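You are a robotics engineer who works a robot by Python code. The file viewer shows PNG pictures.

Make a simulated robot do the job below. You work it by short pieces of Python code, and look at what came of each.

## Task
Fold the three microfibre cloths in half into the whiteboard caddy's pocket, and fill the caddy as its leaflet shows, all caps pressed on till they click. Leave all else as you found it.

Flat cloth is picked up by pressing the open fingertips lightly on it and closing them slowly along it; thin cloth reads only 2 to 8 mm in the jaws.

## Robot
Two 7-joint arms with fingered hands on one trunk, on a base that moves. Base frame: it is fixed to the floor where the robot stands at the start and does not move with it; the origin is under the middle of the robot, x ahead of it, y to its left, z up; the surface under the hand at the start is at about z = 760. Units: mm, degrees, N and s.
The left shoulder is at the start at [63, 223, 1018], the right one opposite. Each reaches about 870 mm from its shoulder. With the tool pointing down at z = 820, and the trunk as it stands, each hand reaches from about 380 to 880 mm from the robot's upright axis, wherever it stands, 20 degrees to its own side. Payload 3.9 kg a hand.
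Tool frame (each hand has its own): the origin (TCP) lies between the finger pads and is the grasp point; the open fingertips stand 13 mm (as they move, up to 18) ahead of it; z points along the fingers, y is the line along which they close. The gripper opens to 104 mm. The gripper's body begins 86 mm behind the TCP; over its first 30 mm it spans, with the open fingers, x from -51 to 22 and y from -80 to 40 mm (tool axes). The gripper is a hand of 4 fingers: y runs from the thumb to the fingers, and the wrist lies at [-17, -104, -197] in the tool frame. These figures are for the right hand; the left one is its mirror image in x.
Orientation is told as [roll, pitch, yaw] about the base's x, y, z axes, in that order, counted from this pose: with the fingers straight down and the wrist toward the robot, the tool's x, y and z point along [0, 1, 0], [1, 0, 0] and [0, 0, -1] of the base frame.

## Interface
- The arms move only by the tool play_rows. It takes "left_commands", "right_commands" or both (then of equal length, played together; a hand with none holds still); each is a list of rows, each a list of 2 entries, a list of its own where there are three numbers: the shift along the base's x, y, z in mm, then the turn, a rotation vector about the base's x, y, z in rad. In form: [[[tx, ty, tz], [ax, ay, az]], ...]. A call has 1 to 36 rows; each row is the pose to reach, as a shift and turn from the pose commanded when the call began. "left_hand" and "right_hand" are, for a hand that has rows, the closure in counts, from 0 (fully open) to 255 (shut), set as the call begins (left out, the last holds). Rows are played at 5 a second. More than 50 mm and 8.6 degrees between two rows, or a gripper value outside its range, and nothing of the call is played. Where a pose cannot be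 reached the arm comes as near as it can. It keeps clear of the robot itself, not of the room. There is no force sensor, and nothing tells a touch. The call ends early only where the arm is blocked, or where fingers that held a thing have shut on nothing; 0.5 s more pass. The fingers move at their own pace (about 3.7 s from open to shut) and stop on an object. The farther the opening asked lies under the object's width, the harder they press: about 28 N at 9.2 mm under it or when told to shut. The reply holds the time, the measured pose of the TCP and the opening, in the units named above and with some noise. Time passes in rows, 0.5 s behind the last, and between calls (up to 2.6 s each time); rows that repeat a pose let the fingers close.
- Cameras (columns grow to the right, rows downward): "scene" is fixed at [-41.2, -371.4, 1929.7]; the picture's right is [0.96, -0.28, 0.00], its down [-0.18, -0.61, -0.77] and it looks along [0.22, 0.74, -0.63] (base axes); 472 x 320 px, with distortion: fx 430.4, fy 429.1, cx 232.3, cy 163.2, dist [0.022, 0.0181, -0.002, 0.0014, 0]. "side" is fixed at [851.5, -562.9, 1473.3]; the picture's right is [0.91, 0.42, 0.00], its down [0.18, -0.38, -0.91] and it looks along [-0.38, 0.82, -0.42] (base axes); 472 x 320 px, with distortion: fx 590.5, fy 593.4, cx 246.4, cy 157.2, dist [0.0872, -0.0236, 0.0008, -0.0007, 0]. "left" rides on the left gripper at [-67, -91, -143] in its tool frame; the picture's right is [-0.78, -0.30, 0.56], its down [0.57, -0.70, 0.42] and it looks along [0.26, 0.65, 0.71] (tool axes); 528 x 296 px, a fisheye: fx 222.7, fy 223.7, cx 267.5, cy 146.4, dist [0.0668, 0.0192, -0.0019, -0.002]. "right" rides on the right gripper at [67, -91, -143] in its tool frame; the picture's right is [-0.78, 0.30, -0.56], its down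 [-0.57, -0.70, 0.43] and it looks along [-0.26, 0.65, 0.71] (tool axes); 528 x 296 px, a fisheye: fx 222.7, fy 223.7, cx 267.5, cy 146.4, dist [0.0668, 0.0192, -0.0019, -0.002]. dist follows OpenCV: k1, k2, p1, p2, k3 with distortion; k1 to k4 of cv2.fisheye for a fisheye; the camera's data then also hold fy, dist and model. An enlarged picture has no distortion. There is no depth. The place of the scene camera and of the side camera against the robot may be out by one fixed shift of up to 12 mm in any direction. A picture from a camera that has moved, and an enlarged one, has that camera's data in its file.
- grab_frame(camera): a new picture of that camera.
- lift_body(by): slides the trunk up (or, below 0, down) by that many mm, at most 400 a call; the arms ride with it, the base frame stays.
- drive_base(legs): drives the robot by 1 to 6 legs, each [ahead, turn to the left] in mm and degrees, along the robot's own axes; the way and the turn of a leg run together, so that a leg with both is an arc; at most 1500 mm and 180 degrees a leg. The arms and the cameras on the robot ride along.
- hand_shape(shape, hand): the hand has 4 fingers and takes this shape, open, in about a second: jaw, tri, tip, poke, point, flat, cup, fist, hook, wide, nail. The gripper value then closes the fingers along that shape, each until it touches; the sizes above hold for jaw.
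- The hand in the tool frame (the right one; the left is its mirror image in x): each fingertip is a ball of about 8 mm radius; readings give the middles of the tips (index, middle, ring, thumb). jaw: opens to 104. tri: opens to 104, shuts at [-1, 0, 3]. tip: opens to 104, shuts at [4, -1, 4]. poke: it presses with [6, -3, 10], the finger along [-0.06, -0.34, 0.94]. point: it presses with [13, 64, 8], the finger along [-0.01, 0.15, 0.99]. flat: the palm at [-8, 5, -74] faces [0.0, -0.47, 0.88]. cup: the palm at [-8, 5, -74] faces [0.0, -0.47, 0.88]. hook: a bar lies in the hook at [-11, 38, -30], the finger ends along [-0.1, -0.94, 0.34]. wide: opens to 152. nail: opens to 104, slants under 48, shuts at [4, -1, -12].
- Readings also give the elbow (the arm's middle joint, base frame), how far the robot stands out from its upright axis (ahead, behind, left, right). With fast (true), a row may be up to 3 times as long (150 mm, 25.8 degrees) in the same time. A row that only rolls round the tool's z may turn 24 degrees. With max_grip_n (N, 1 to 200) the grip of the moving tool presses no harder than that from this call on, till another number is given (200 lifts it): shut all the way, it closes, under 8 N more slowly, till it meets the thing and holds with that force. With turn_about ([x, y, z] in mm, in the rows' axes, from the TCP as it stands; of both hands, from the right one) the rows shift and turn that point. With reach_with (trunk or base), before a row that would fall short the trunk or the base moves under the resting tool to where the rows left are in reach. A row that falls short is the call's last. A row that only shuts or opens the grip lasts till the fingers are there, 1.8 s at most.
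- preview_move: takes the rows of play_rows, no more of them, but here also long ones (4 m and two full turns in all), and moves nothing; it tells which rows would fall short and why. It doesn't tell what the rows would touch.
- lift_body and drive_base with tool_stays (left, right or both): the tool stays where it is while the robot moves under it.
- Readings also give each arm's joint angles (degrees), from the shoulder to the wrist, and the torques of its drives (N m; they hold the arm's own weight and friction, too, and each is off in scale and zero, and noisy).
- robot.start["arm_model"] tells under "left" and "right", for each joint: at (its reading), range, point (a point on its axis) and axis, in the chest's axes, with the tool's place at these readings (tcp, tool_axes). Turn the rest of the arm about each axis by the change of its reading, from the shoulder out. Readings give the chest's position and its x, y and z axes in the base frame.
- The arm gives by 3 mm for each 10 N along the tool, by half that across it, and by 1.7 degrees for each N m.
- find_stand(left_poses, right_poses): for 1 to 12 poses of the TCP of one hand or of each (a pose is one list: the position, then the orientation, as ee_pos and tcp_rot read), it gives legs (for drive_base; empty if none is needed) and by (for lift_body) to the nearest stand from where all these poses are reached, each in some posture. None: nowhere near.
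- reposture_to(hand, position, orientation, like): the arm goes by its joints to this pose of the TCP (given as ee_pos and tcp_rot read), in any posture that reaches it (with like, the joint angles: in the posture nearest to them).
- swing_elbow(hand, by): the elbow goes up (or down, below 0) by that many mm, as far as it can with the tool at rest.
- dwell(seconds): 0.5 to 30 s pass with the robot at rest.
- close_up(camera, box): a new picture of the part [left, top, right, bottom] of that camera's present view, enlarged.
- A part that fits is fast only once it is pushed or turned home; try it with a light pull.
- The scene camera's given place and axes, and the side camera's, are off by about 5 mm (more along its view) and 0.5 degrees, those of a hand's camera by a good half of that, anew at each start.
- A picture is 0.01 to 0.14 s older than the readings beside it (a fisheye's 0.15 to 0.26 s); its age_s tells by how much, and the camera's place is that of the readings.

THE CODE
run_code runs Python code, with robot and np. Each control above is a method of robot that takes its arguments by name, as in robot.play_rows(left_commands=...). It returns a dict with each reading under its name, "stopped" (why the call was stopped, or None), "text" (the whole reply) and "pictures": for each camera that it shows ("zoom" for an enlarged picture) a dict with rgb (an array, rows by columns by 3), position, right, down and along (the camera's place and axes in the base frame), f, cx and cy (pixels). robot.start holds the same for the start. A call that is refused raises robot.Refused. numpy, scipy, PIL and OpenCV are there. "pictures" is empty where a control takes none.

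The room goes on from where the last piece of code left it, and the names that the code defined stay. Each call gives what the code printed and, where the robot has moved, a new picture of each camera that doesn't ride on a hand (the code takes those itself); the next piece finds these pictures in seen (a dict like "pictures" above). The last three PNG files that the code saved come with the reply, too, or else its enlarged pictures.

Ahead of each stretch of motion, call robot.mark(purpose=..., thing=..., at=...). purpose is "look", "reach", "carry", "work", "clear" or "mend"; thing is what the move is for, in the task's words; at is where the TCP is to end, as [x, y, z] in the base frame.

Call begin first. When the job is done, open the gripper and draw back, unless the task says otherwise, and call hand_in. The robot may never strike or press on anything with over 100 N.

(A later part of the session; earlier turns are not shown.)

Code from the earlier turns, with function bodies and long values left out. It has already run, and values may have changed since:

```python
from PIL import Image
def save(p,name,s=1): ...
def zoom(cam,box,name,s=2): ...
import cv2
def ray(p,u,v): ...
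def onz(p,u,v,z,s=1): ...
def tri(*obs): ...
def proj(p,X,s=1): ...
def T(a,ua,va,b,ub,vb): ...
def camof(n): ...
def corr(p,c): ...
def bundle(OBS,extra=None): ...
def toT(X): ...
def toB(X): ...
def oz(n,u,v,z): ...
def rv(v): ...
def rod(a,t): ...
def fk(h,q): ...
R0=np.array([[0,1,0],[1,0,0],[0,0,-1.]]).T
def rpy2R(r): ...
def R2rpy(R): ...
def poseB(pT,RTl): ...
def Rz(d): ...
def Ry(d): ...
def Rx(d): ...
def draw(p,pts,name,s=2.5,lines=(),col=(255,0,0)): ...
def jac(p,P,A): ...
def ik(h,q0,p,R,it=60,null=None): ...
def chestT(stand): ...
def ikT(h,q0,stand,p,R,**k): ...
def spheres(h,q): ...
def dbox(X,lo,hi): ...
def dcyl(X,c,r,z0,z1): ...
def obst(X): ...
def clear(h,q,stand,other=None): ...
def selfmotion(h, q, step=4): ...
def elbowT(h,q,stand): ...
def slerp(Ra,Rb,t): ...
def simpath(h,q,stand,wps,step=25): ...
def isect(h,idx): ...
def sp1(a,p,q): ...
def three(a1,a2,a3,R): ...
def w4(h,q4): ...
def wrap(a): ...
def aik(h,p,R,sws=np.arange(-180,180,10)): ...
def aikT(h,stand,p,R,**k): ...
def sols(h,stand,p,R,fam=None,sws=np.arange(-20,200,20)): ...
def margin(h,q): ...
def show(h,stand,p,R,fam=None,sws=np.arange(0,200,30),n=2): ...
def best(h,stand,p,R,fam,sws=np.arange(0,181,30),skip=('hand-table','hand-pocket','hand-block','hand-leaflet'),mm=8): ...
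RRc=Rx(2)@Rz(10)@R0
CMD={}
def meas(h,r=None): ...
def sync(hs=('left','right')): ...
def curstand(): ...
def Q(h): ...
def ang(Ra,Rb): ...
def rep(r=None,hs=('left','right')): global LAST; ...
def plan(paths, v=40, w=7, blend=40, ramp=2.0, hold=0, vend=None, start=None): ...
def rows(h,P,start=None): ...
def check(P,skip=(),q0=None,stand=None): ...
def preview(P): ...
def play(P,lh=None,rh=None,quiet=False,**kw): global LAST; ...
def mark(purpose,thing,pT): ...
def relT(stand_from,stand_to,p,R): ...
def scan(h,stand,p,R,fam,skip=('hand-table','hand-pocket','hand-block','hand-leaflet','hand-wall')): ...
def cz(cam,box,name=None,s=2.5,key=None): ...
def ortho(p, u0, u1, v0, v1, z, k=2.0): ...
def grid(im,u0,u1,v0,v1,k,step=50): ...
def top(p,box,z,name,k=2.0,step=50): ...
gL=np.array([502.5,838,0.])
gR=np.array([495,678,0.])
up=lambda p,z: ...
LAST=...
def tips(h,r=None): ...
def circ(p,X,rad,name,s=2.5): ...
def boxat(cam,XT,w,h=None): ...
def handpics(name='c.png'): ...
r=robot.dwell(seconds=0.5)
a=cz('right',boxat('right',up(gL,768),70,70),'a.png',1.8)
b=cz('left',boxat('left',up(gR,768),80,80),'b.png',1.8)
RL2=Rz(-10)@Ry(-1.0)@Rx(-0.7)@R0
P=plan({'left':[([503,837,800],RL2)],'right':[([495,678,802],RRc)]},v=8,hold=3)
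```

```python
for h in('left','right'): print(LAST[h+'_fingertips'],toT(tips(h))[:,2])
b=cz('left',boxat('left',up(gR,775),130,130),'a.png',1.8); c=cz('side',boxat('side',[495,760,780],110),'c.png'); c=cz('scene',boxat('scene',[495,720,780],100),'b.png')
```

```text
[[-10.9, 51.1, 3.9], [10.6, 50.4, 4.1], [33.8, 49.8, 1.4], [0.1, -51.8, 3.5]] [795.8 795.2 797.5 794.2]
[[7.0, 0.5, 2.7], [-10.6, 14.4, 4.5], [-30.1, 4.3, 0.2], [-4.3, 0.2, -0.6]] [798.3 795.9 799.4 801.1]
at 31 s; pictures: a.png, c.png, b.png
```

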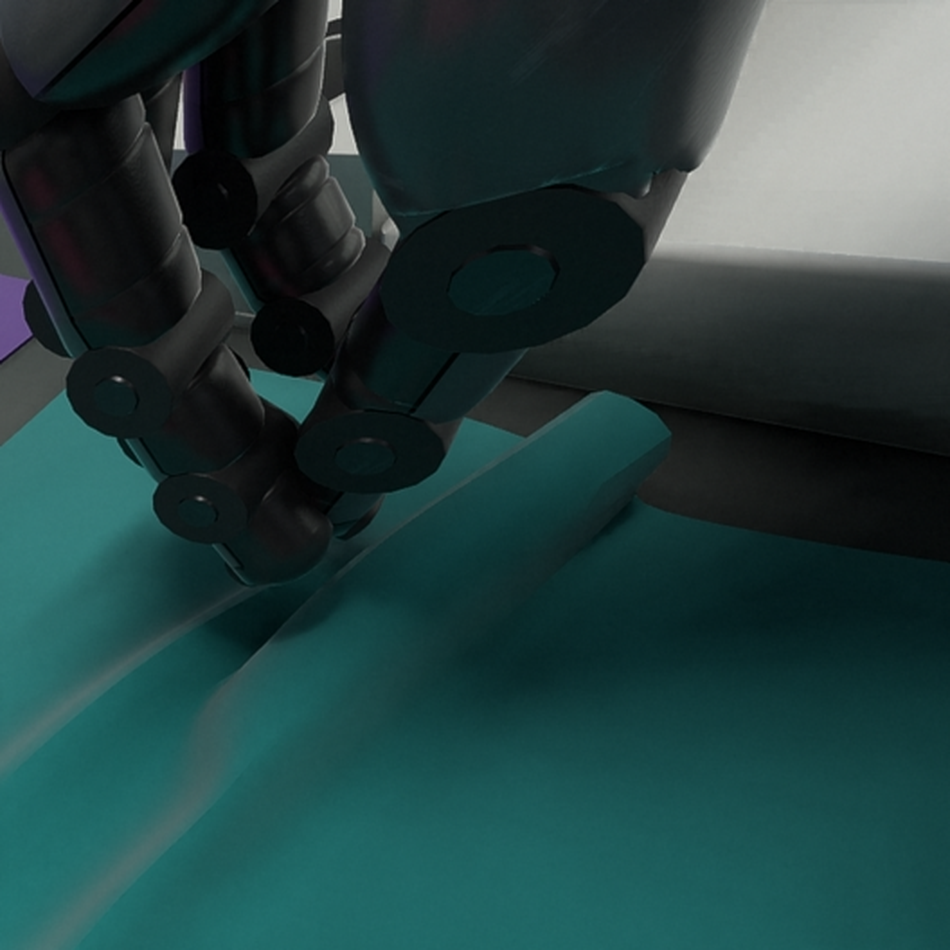

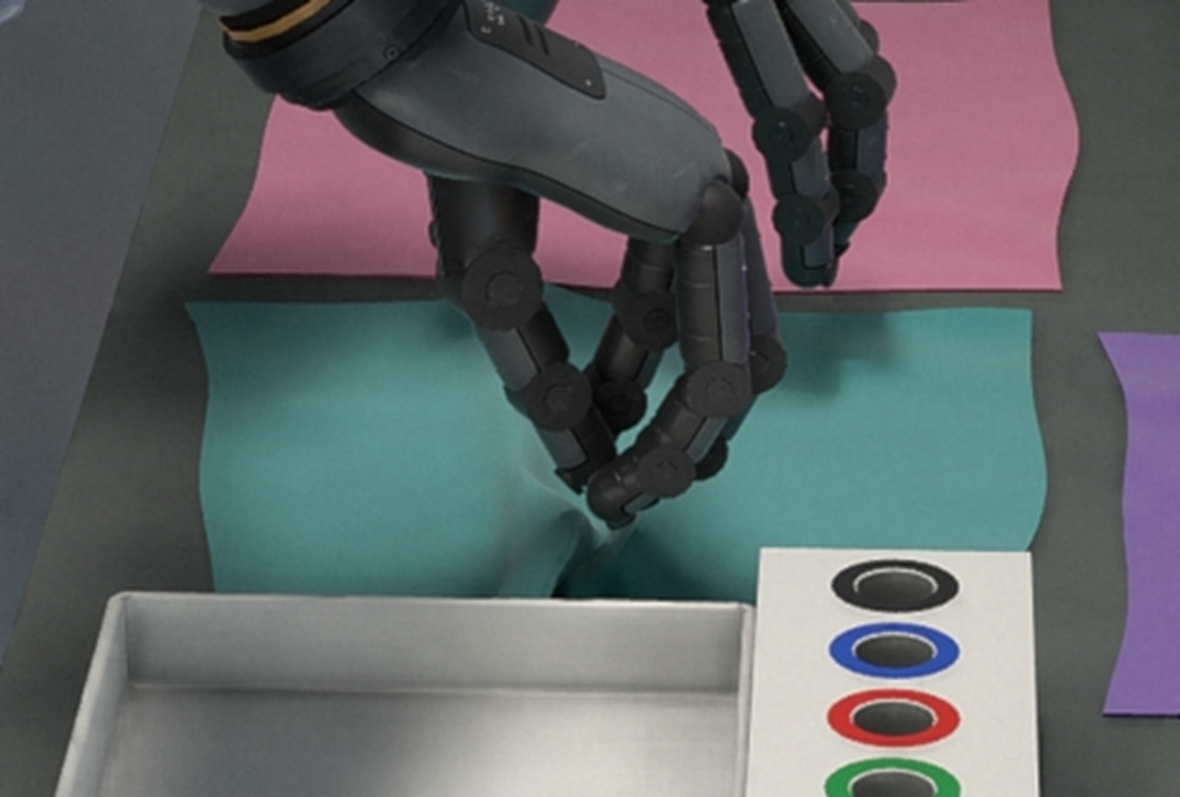

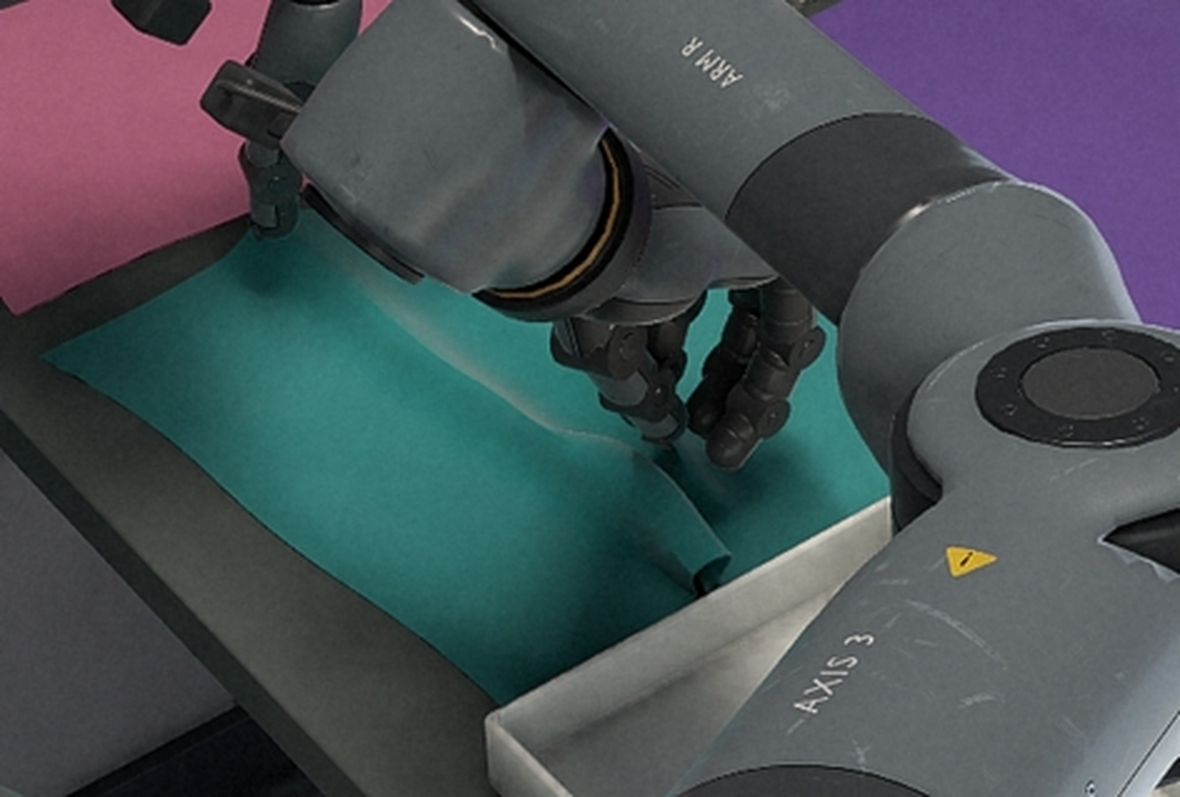

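```python
a=cz('scene',[140,150,250,225],None); A=ortho(a,340,660,600,920,759,2.2)
b=cz('side',[195,115,305,170],None); B=ortho(b,340,660,600,920,759,2.2)
l=cz('left',[230,0,528,296]); L=ortho(l,340,660,600,920,759,2.2)
rr=cz('right',[0,0,298,296]); R_=ortho(rr,340,660,600,920,759,2.2)
def gg(im,box,k,step=50): return cv2.addWeighted(im,.6,grid(im,*box,k,step),.4,0)
bx=(340,660,600,920)
Image.fromarray(np.vstack([np.hstack([gg(A,bx,2.2),gg(B,bx,2.2)]),np.hstack([gg(np.clip(L*1.6,0,255).astype(np.uint8),bx,2.2),gg(R_,bx,2.2)])])).save('a.png')
```

```text
at 31 s; pictures: a.png
```

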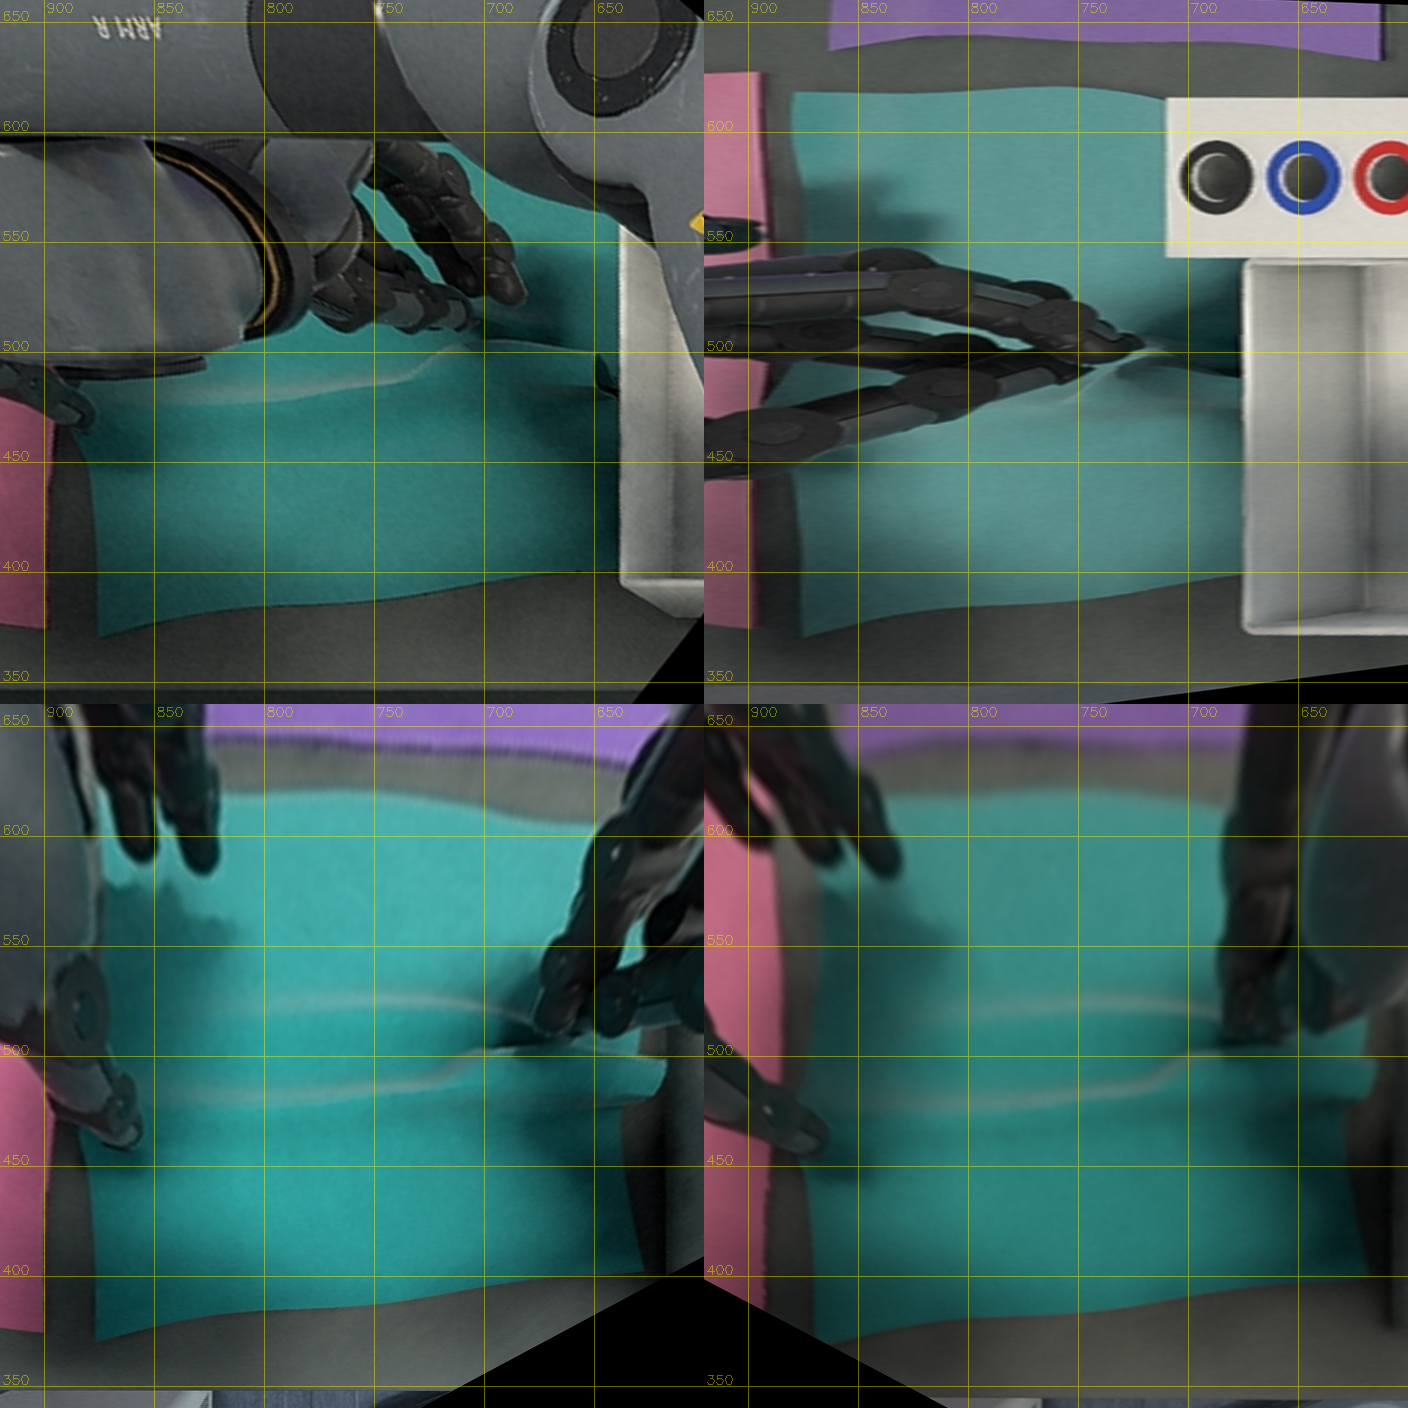

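```python
RL2=Rz(-10)@Ry(-0.4)@Rx(-0.7)@R0; RR2=Rz(10)@Ry(0.0)@Rx(0.3)@R0
gL=np.array([498.5,834,0]); gR=np.array([503,674,0])
mark('mend','teal microfibre cloth',up(gL,768))
P=plan({'left':[(up(gL,797),RL2)],'right':[(up(gR,800),RR2)]},v=8)
play(P,rh=62)
P=plan({'left':[(up(gL,775),RL2),(up(gL,768),RL2,4)],'right':[(up(gR,778),RR2),(up(gR,771.3),RR2,4)]},v=10,hold=1)
play(P)
for h in('left','right'): print(LAST[h+'_fingertips'],toT(tips(h))[:,2],LAST[h+'_joint torques'])
def two(name='a.png',w=150):
    a=cz('right',boxat('right',up(CMD['left'][0],CMD['left'][0][2]),w,w)); b=cz('left',boxat('left',up(CMD['right'][0],CMD['right'][0][2]),w,w))
    f=lambda im:(255*(im/255.)**0.65).astype(np.uint8)
    Image.fromarray(np.hstack([f(a['rgb']),f(b['rgb'])])).resize((1480,740),Image.LANCZOS).save(name)
two()
```

```text
t 32.1 stopped: None stand [ -56.8  361.2   21.1 1130.7]
  NOTE ["left joints allow a turn about the tool's z of: [50.0, -20.0]", "right joints allow a turn about the tool's z of: [40.0, -50.0]"]
  left [497.8 834.7 796.6] rpy [-0.7 -0.5 -9.9] err [-0.7  0.7 -0.4] 0.1 w 86.1 q [ 40.  48. -38.  82.  63. -54.  -2.] el [ 47. 831. 999.] [(26, 'cam-ocam'), (56, 'elbow-disp')]
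  right [503.  673.7 800.2] rpy [ 0.3 -0.2  9.8] err [ 0.  -0.3  0.2] 0.3 w 77.8 q [  81.   16.  -81.   60. -131.   69.  -99.] el [ 366.  313. 1100.] [(26, 'cam-ocam'), (74, 'hand-block')]
t 33.7 stopped: None stand [ -57.3  360.7   21.1 1130.8]
  NOTE ["left joints allow a turn about the tool's z of: [50.0, -20.0]", "right joints allow a turn about the tool's z of: [40.0, -50.0]"]
  left [498.3 834.4 769.4] rpy [-0.6 -0.5 -9.9] err [-0.2  0.4  1.4] 0.2 w 85.9 q [ 39.  46. -39.  79.  62. -52.  -4.] el [ 48. 825. 990.] [(25, 'cam-ocam'), (63, 'elbow-disp')]
  right [502.4 673.5 772.7] rpy [ 0.4 -0.3  9.9] err [-0.6 -0.5  1.4] 0.3 w 77.2 q [  79.   14.  -82.   57. -133.   67.  -98.] el [ 360.  319. 1087.] [(25, 'cam-ocam'), (52, 'hand-block')]
[[-10.9, 51.1, 3.9], [10.6, 50.4, 4.1], [33.8, 49.8, 1.4], [0.1, -51.8, 3.5]] [766.1 765.6 768.1 765.4] [17.02, 6.2, 6.87, 3.72, -0.61, 0.36, -0.02]
[[10.1, 47.4, 3.7], [-11.5, 47.9, 4.1], [-32.8, 46.6, 0.3], [0.7, -47.9, 2.6]] [769.3 768.8 772.4 769.9] [19.84, 4.74, 4.84, -0.79, 0.3, 0.21, -0.1]
at 34 s; pictures: scene, side, a.png
```

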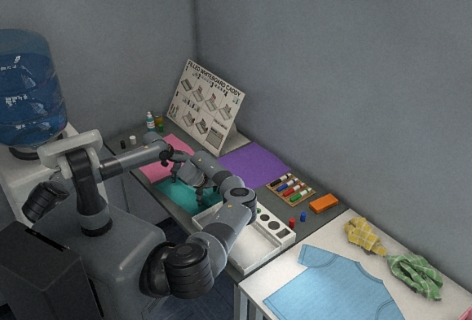

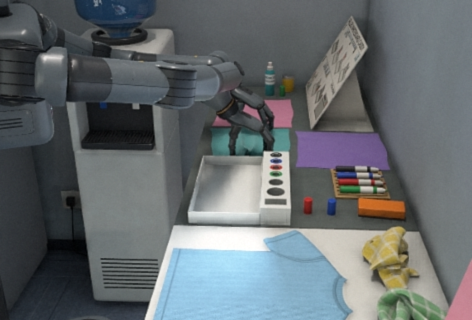

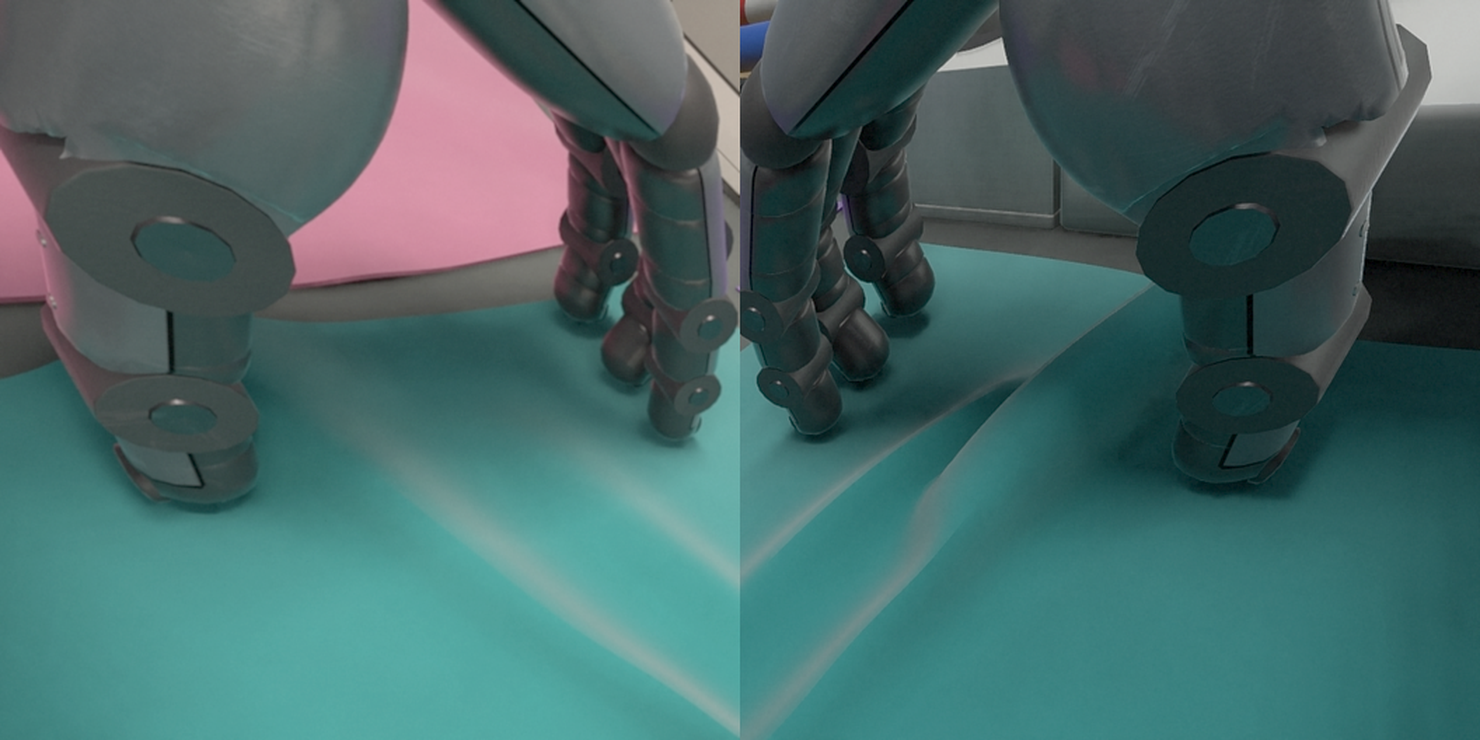

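```python
def hold(hs=('left','right'),n=1): return {h:[CMD[h]]*n for h in hs}
play(hold(n=2),lh=135,rh=140,max_grip_n=6)
for h in('left','right'): print(LAST[h+'_fingertips'],toT(tips(h))[:,2],LAST[h+'_joint torques'])
def four(bx=(340,660,600,920),name='b.png',k=2.2):
    c=[(bx[0]+bx[1])/2,(bx[2]+bx[3])/2,759]
    A=ortho(cz('scene',boxat('scene',c,115)),*bx,759,k); B=ortho(cz('side',boxat('side',c,125)),*bx,759,k)
    L=ortho(cz('left',[230,0,528,296]),*bx,759,k); R_=ortho(cz('right',[0,0,298,296]),*bx,759,k)
    Image.fromarray(np.vstack([np.hstack([gg(A,bx,k),gg(B,bx,k)]),np.hstack([gg(np.clip(L*1.6,0,255).astype(np.uint8),bx,k),gg(R_,bx,k)])])).save(name)
two(); four()
```

```text
t 35.4 stopped: None stand [ -57.4  360.7   21.1 1130.7]
  NOTE ["left joints allow a turn about the tool's z of: [50.0, -20.0]", "right joints allow a turn about the tool's z of: [40.0, -50.0]"]
  left [497.8 834.4 770. ] rpy [-0.6 -0.3 -9.9] err [-0.7  0.4  2. ] 0.2 w 43.7 q [ 39.  46. -39.  79.  62. -52.  -4.] el [ 50. 824. 990.] [(25, 'cam-ocam'), (62, 'elbow-disp')]
  right [503.1 673.4 772.9] rpy [ 0.3 -0.4  9.8] err [ 0.1 -0.6  1.6] 0.4 w 39.4 q [  79.   14.  -82.   57. -133.   67.  -98.] el [ 361.  318. 1087.] [(25, 'cam-ocam'), (52, 'hand-block')]
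[[-8.6, 25.9, 4.1], [11.0, 30.1, 3.5], [32.0, 25.0, 1.2], [0.3, -30.2, 2.5]] [766.1 766.5 768.6 767.3] [16.34, 5.93, 7.03, 3.88, -0.62, 0.77, -0.03]
[[9.4, 25.5, 4.4], [-11.1, 28.6, 4.1], [-31.3, 21.9, 0.0], [-0.6, -27.2, 2.8]] [768.7 768.9 772.9 769.9] [19.23, 3.94, 3.99, -0.63, 0.59, 0.07, -0.05]
at 36 s; pictures: scene, side, a.png, b.png
```

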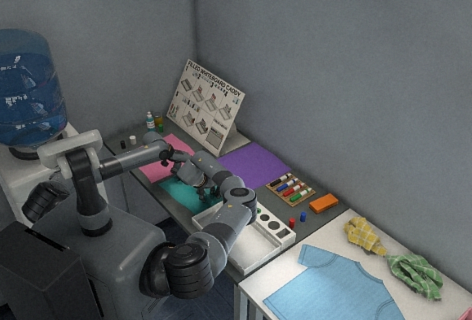

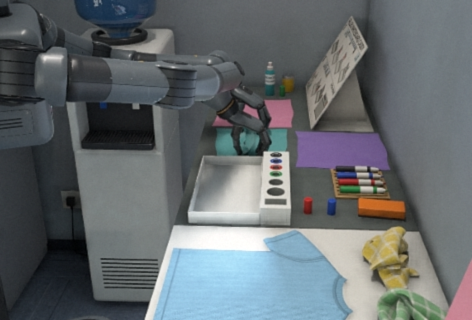

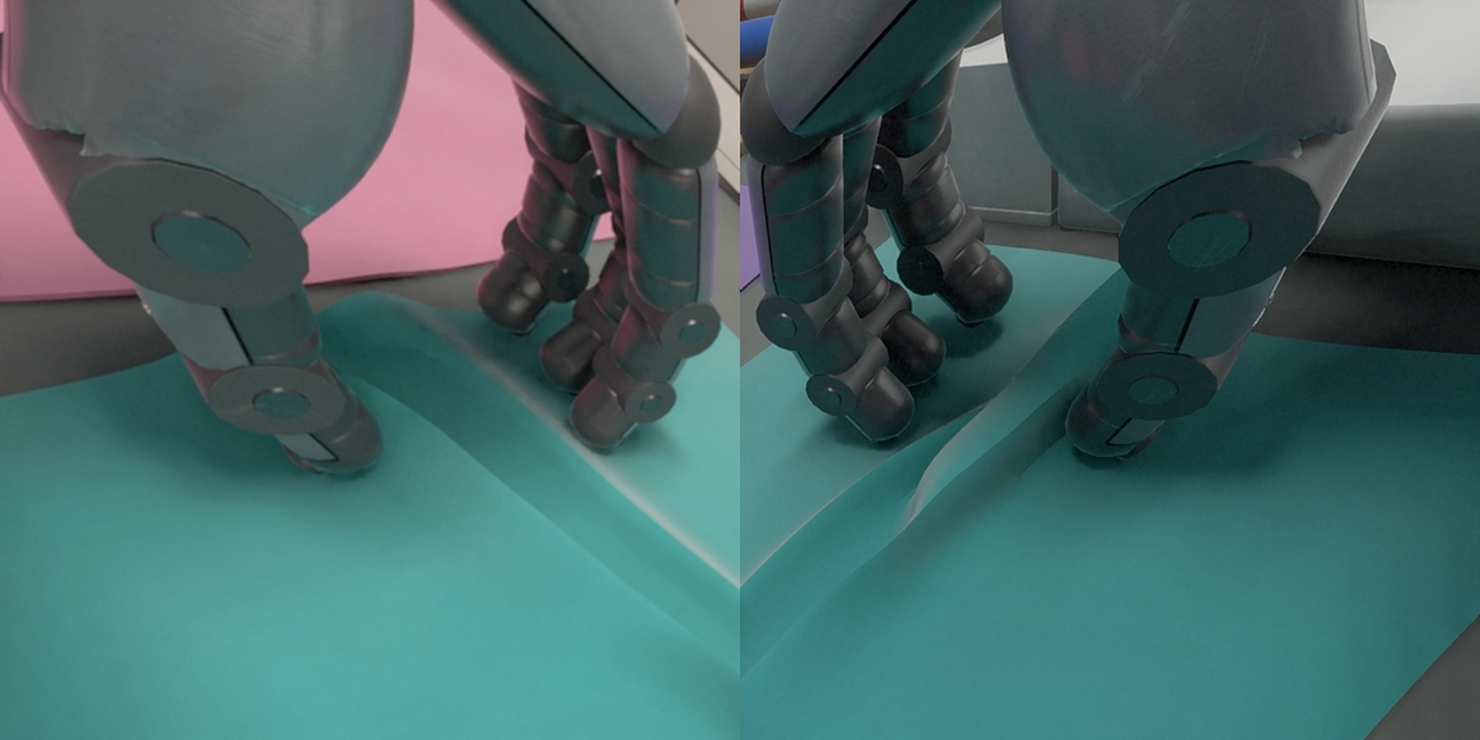

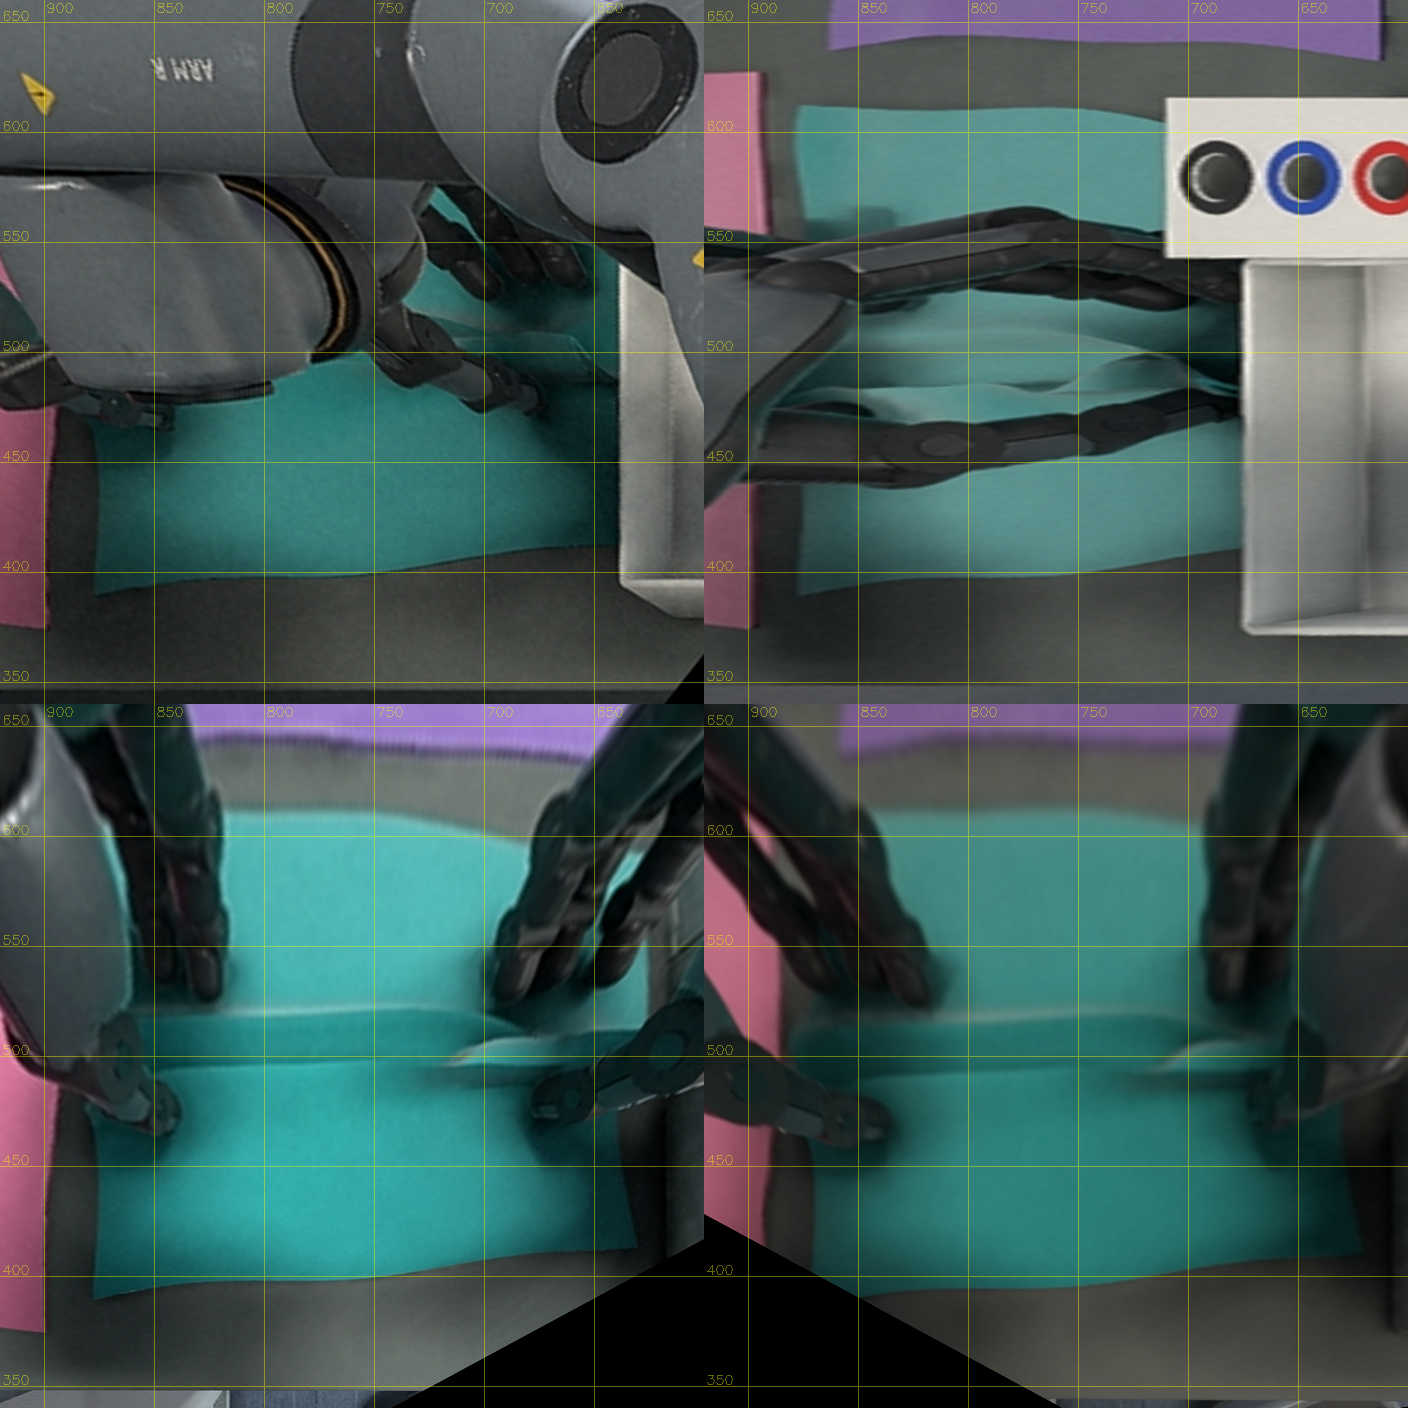

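```python
RL2=Rz(-10)@Ry(0.3)@Rx(-0.7)@R0
play({'left':[(up(gL,767),RL2)]*2,'right':[(up(gR,770.5),RR2)]*2},lh=190,rh=190,max_grip_n=3)
for h in('left','right'): print(LAST[h+'_fingertips'],toT(tips(h))[:,2],LAST[h+'_joint torques'])
two(); four()
```

```text
t 36.5 stopped: None stand [ -57.6  360.5   21.1 1130.7]
  NOTE ["left joints allow a turn about the tool's z of: [50.0, -20.0]", "right joints allow a turn about the tool's z of: [40.0, -50.0]"]
  left [498.7 834.  770. ] rpy [-0.6  0.2 -9.9] err [ 0.2 -0.   3. ] 0.2 w 38.6 q [ 40.  46. -39.  79.  62. -52.  -4.] el [ 52. 824. 991.] [(24, 'cam-ocam'), (64, 'elbow-disp')]
  right [502.  673.5 772.6] rpy [ 0.4 -0.2  9.8] err [-1.  -0.5  2.1] 0.3 w 31.1 q [  79.   14.  -82.   57. -132.   67.  -98.] el [ 359.  319. 1087.] [(24, 'cam-ocam'), (52, 'hand-block')]
[[-9.1, 24.2, 3.6], [10.7, 29.6, 3.0], [30.8, 21.0, 1.1], [-0.4, -27.9, 3.2]] [766.4 766.8 768.5 766.9] [15.37, 5.82, 6.1, 3.83, -0.34, 0.35, -0.02]
[[9.1, 21.7, 4.1], [-11.1, 22.8, 3.1], [-30.9, 16.9, -0.1], [-0.1, -24.1, 2.5]] [768.6 769.5 772.5 770. ] [18.76, 4.78, 4.45, -0.88, 0.27, 0.12, -0.19]
at 37 s; pictures: scene, side, a.png, b.png
```

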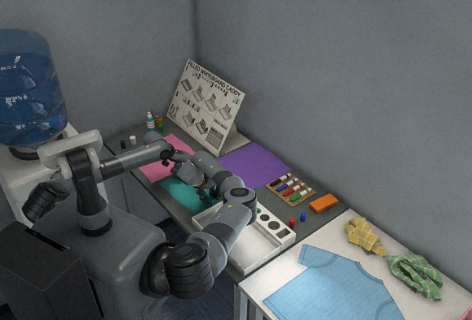

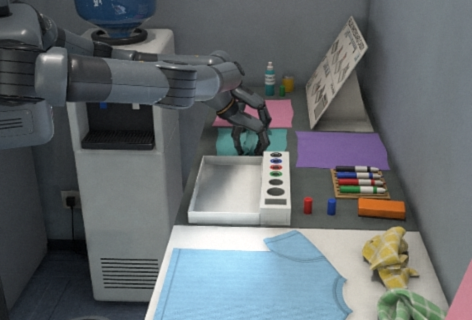

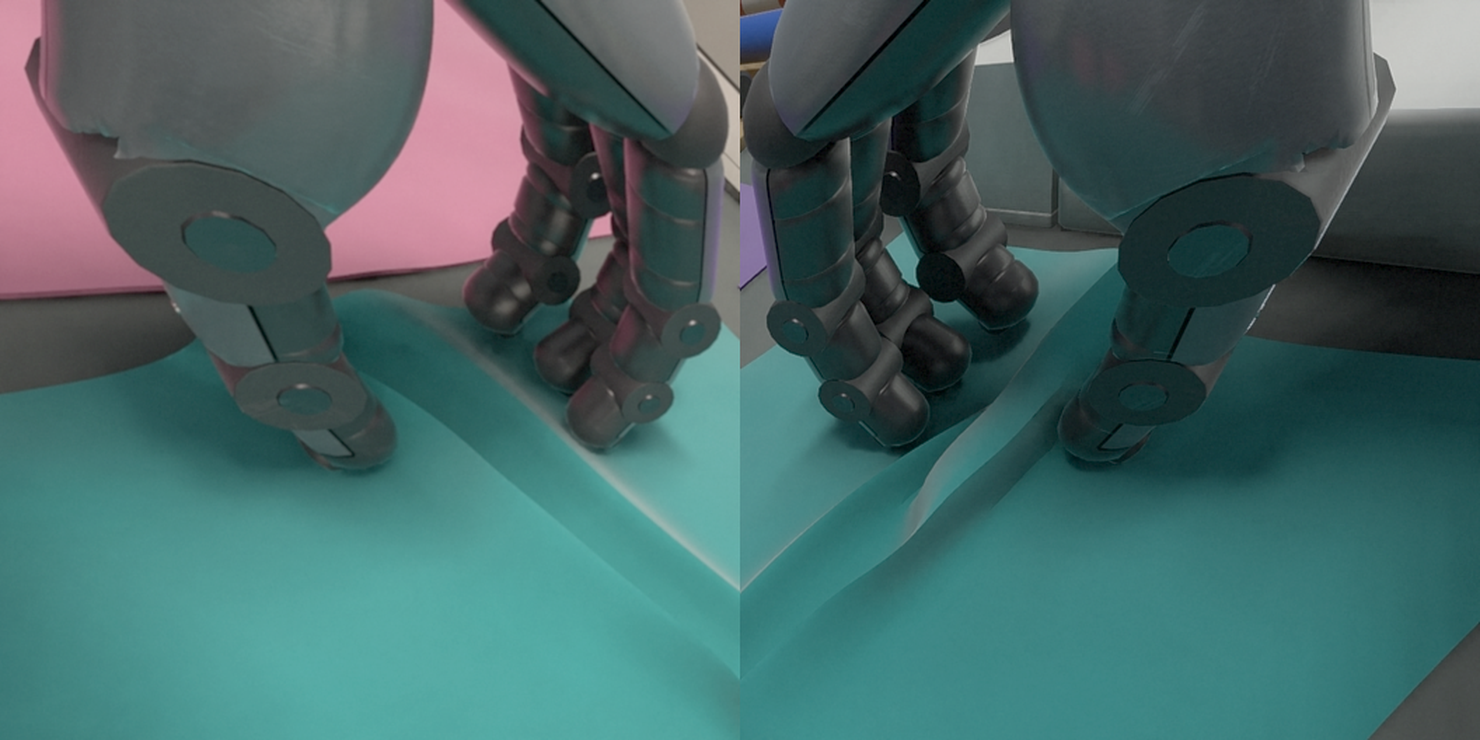

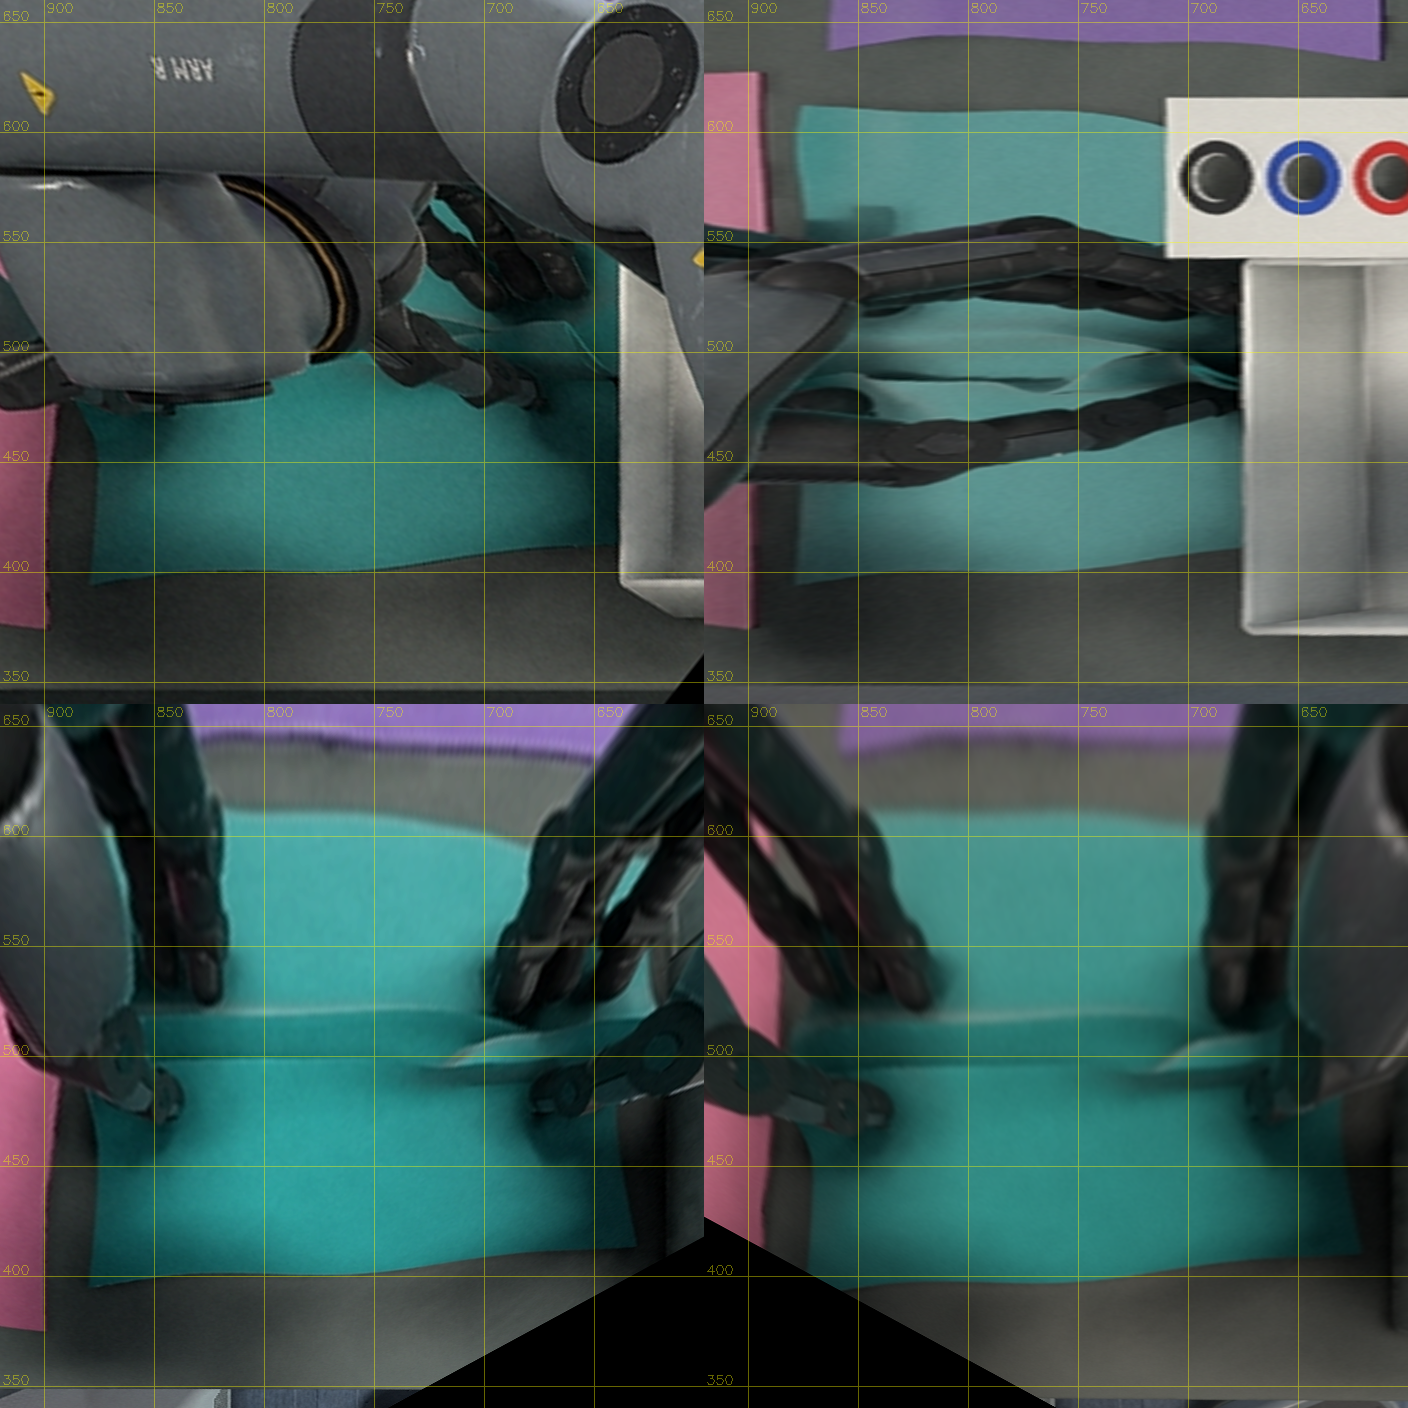

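```python
play({'left':[(up(gL,767.8),RL2)]*2,'right':[(up(gR,771),RR2)]*2},lh=200,rh=200,max_grip_n=7.5)
for h in('left','right'): print(LAST[h+'_fingertips'],toT(tips(h))[:,2],LAST[h+'_joint torques'])
two(); four()
```

```text
t 37.7 stopped: None stand [ -57.1  360.6   21.1 1130.6]
  NOTE ["left joints allow a turn about the tool's z of: [50.0, -20.0]", "right joints allow a turn about the tool's z of: [40.0, -50.0]"]
  left [499.6 833.7 769.4] rpy [ -0.7   0.1 -10. ] err [ 1.1 -0.3  1.6] 0.2 w 29.2 q [ 40.  46. -39.  78.  62. -52.  -4.] el [ 52. 824. 991.] [(25, 'cam-ocam'), (64, 'elbow-disp')]
  right [502.9 673.4 772.3] rpy [ 0.3 -0.3  9.8] err [-0.1 -0.6  1.3] 0.4 w 18.9 q [  79.   14.  -82.   57. -133.   66.  -98.] el [ 359.  319. 1087.] [(25, 'cam-ocam'), (51, 'hand-block')]
[[-7.2, 18.7, 3.2], [10.8, 24.3, 3.4], [30.9, 18.2, 1.2], [-1.3, -15.7, 1.2]] [766.3 765.8 767.8 768.2] [15.8, 6.93, 6.7, 3.2, -0.66, -0.03, -0.06]
[[7.9, 12.8, 3.1], [-11.0, 17.8, 2.6], [-29.9, 11.8, 0.3], [1.2, -15.0, 2.3]] [769.3 769.7 771.9 769.9] [18.11, 4.33, 3.71, -0.21, 0.54, 0.38, -0.17]
at 38 s; pictures: scene, side, a.png, b.png
```

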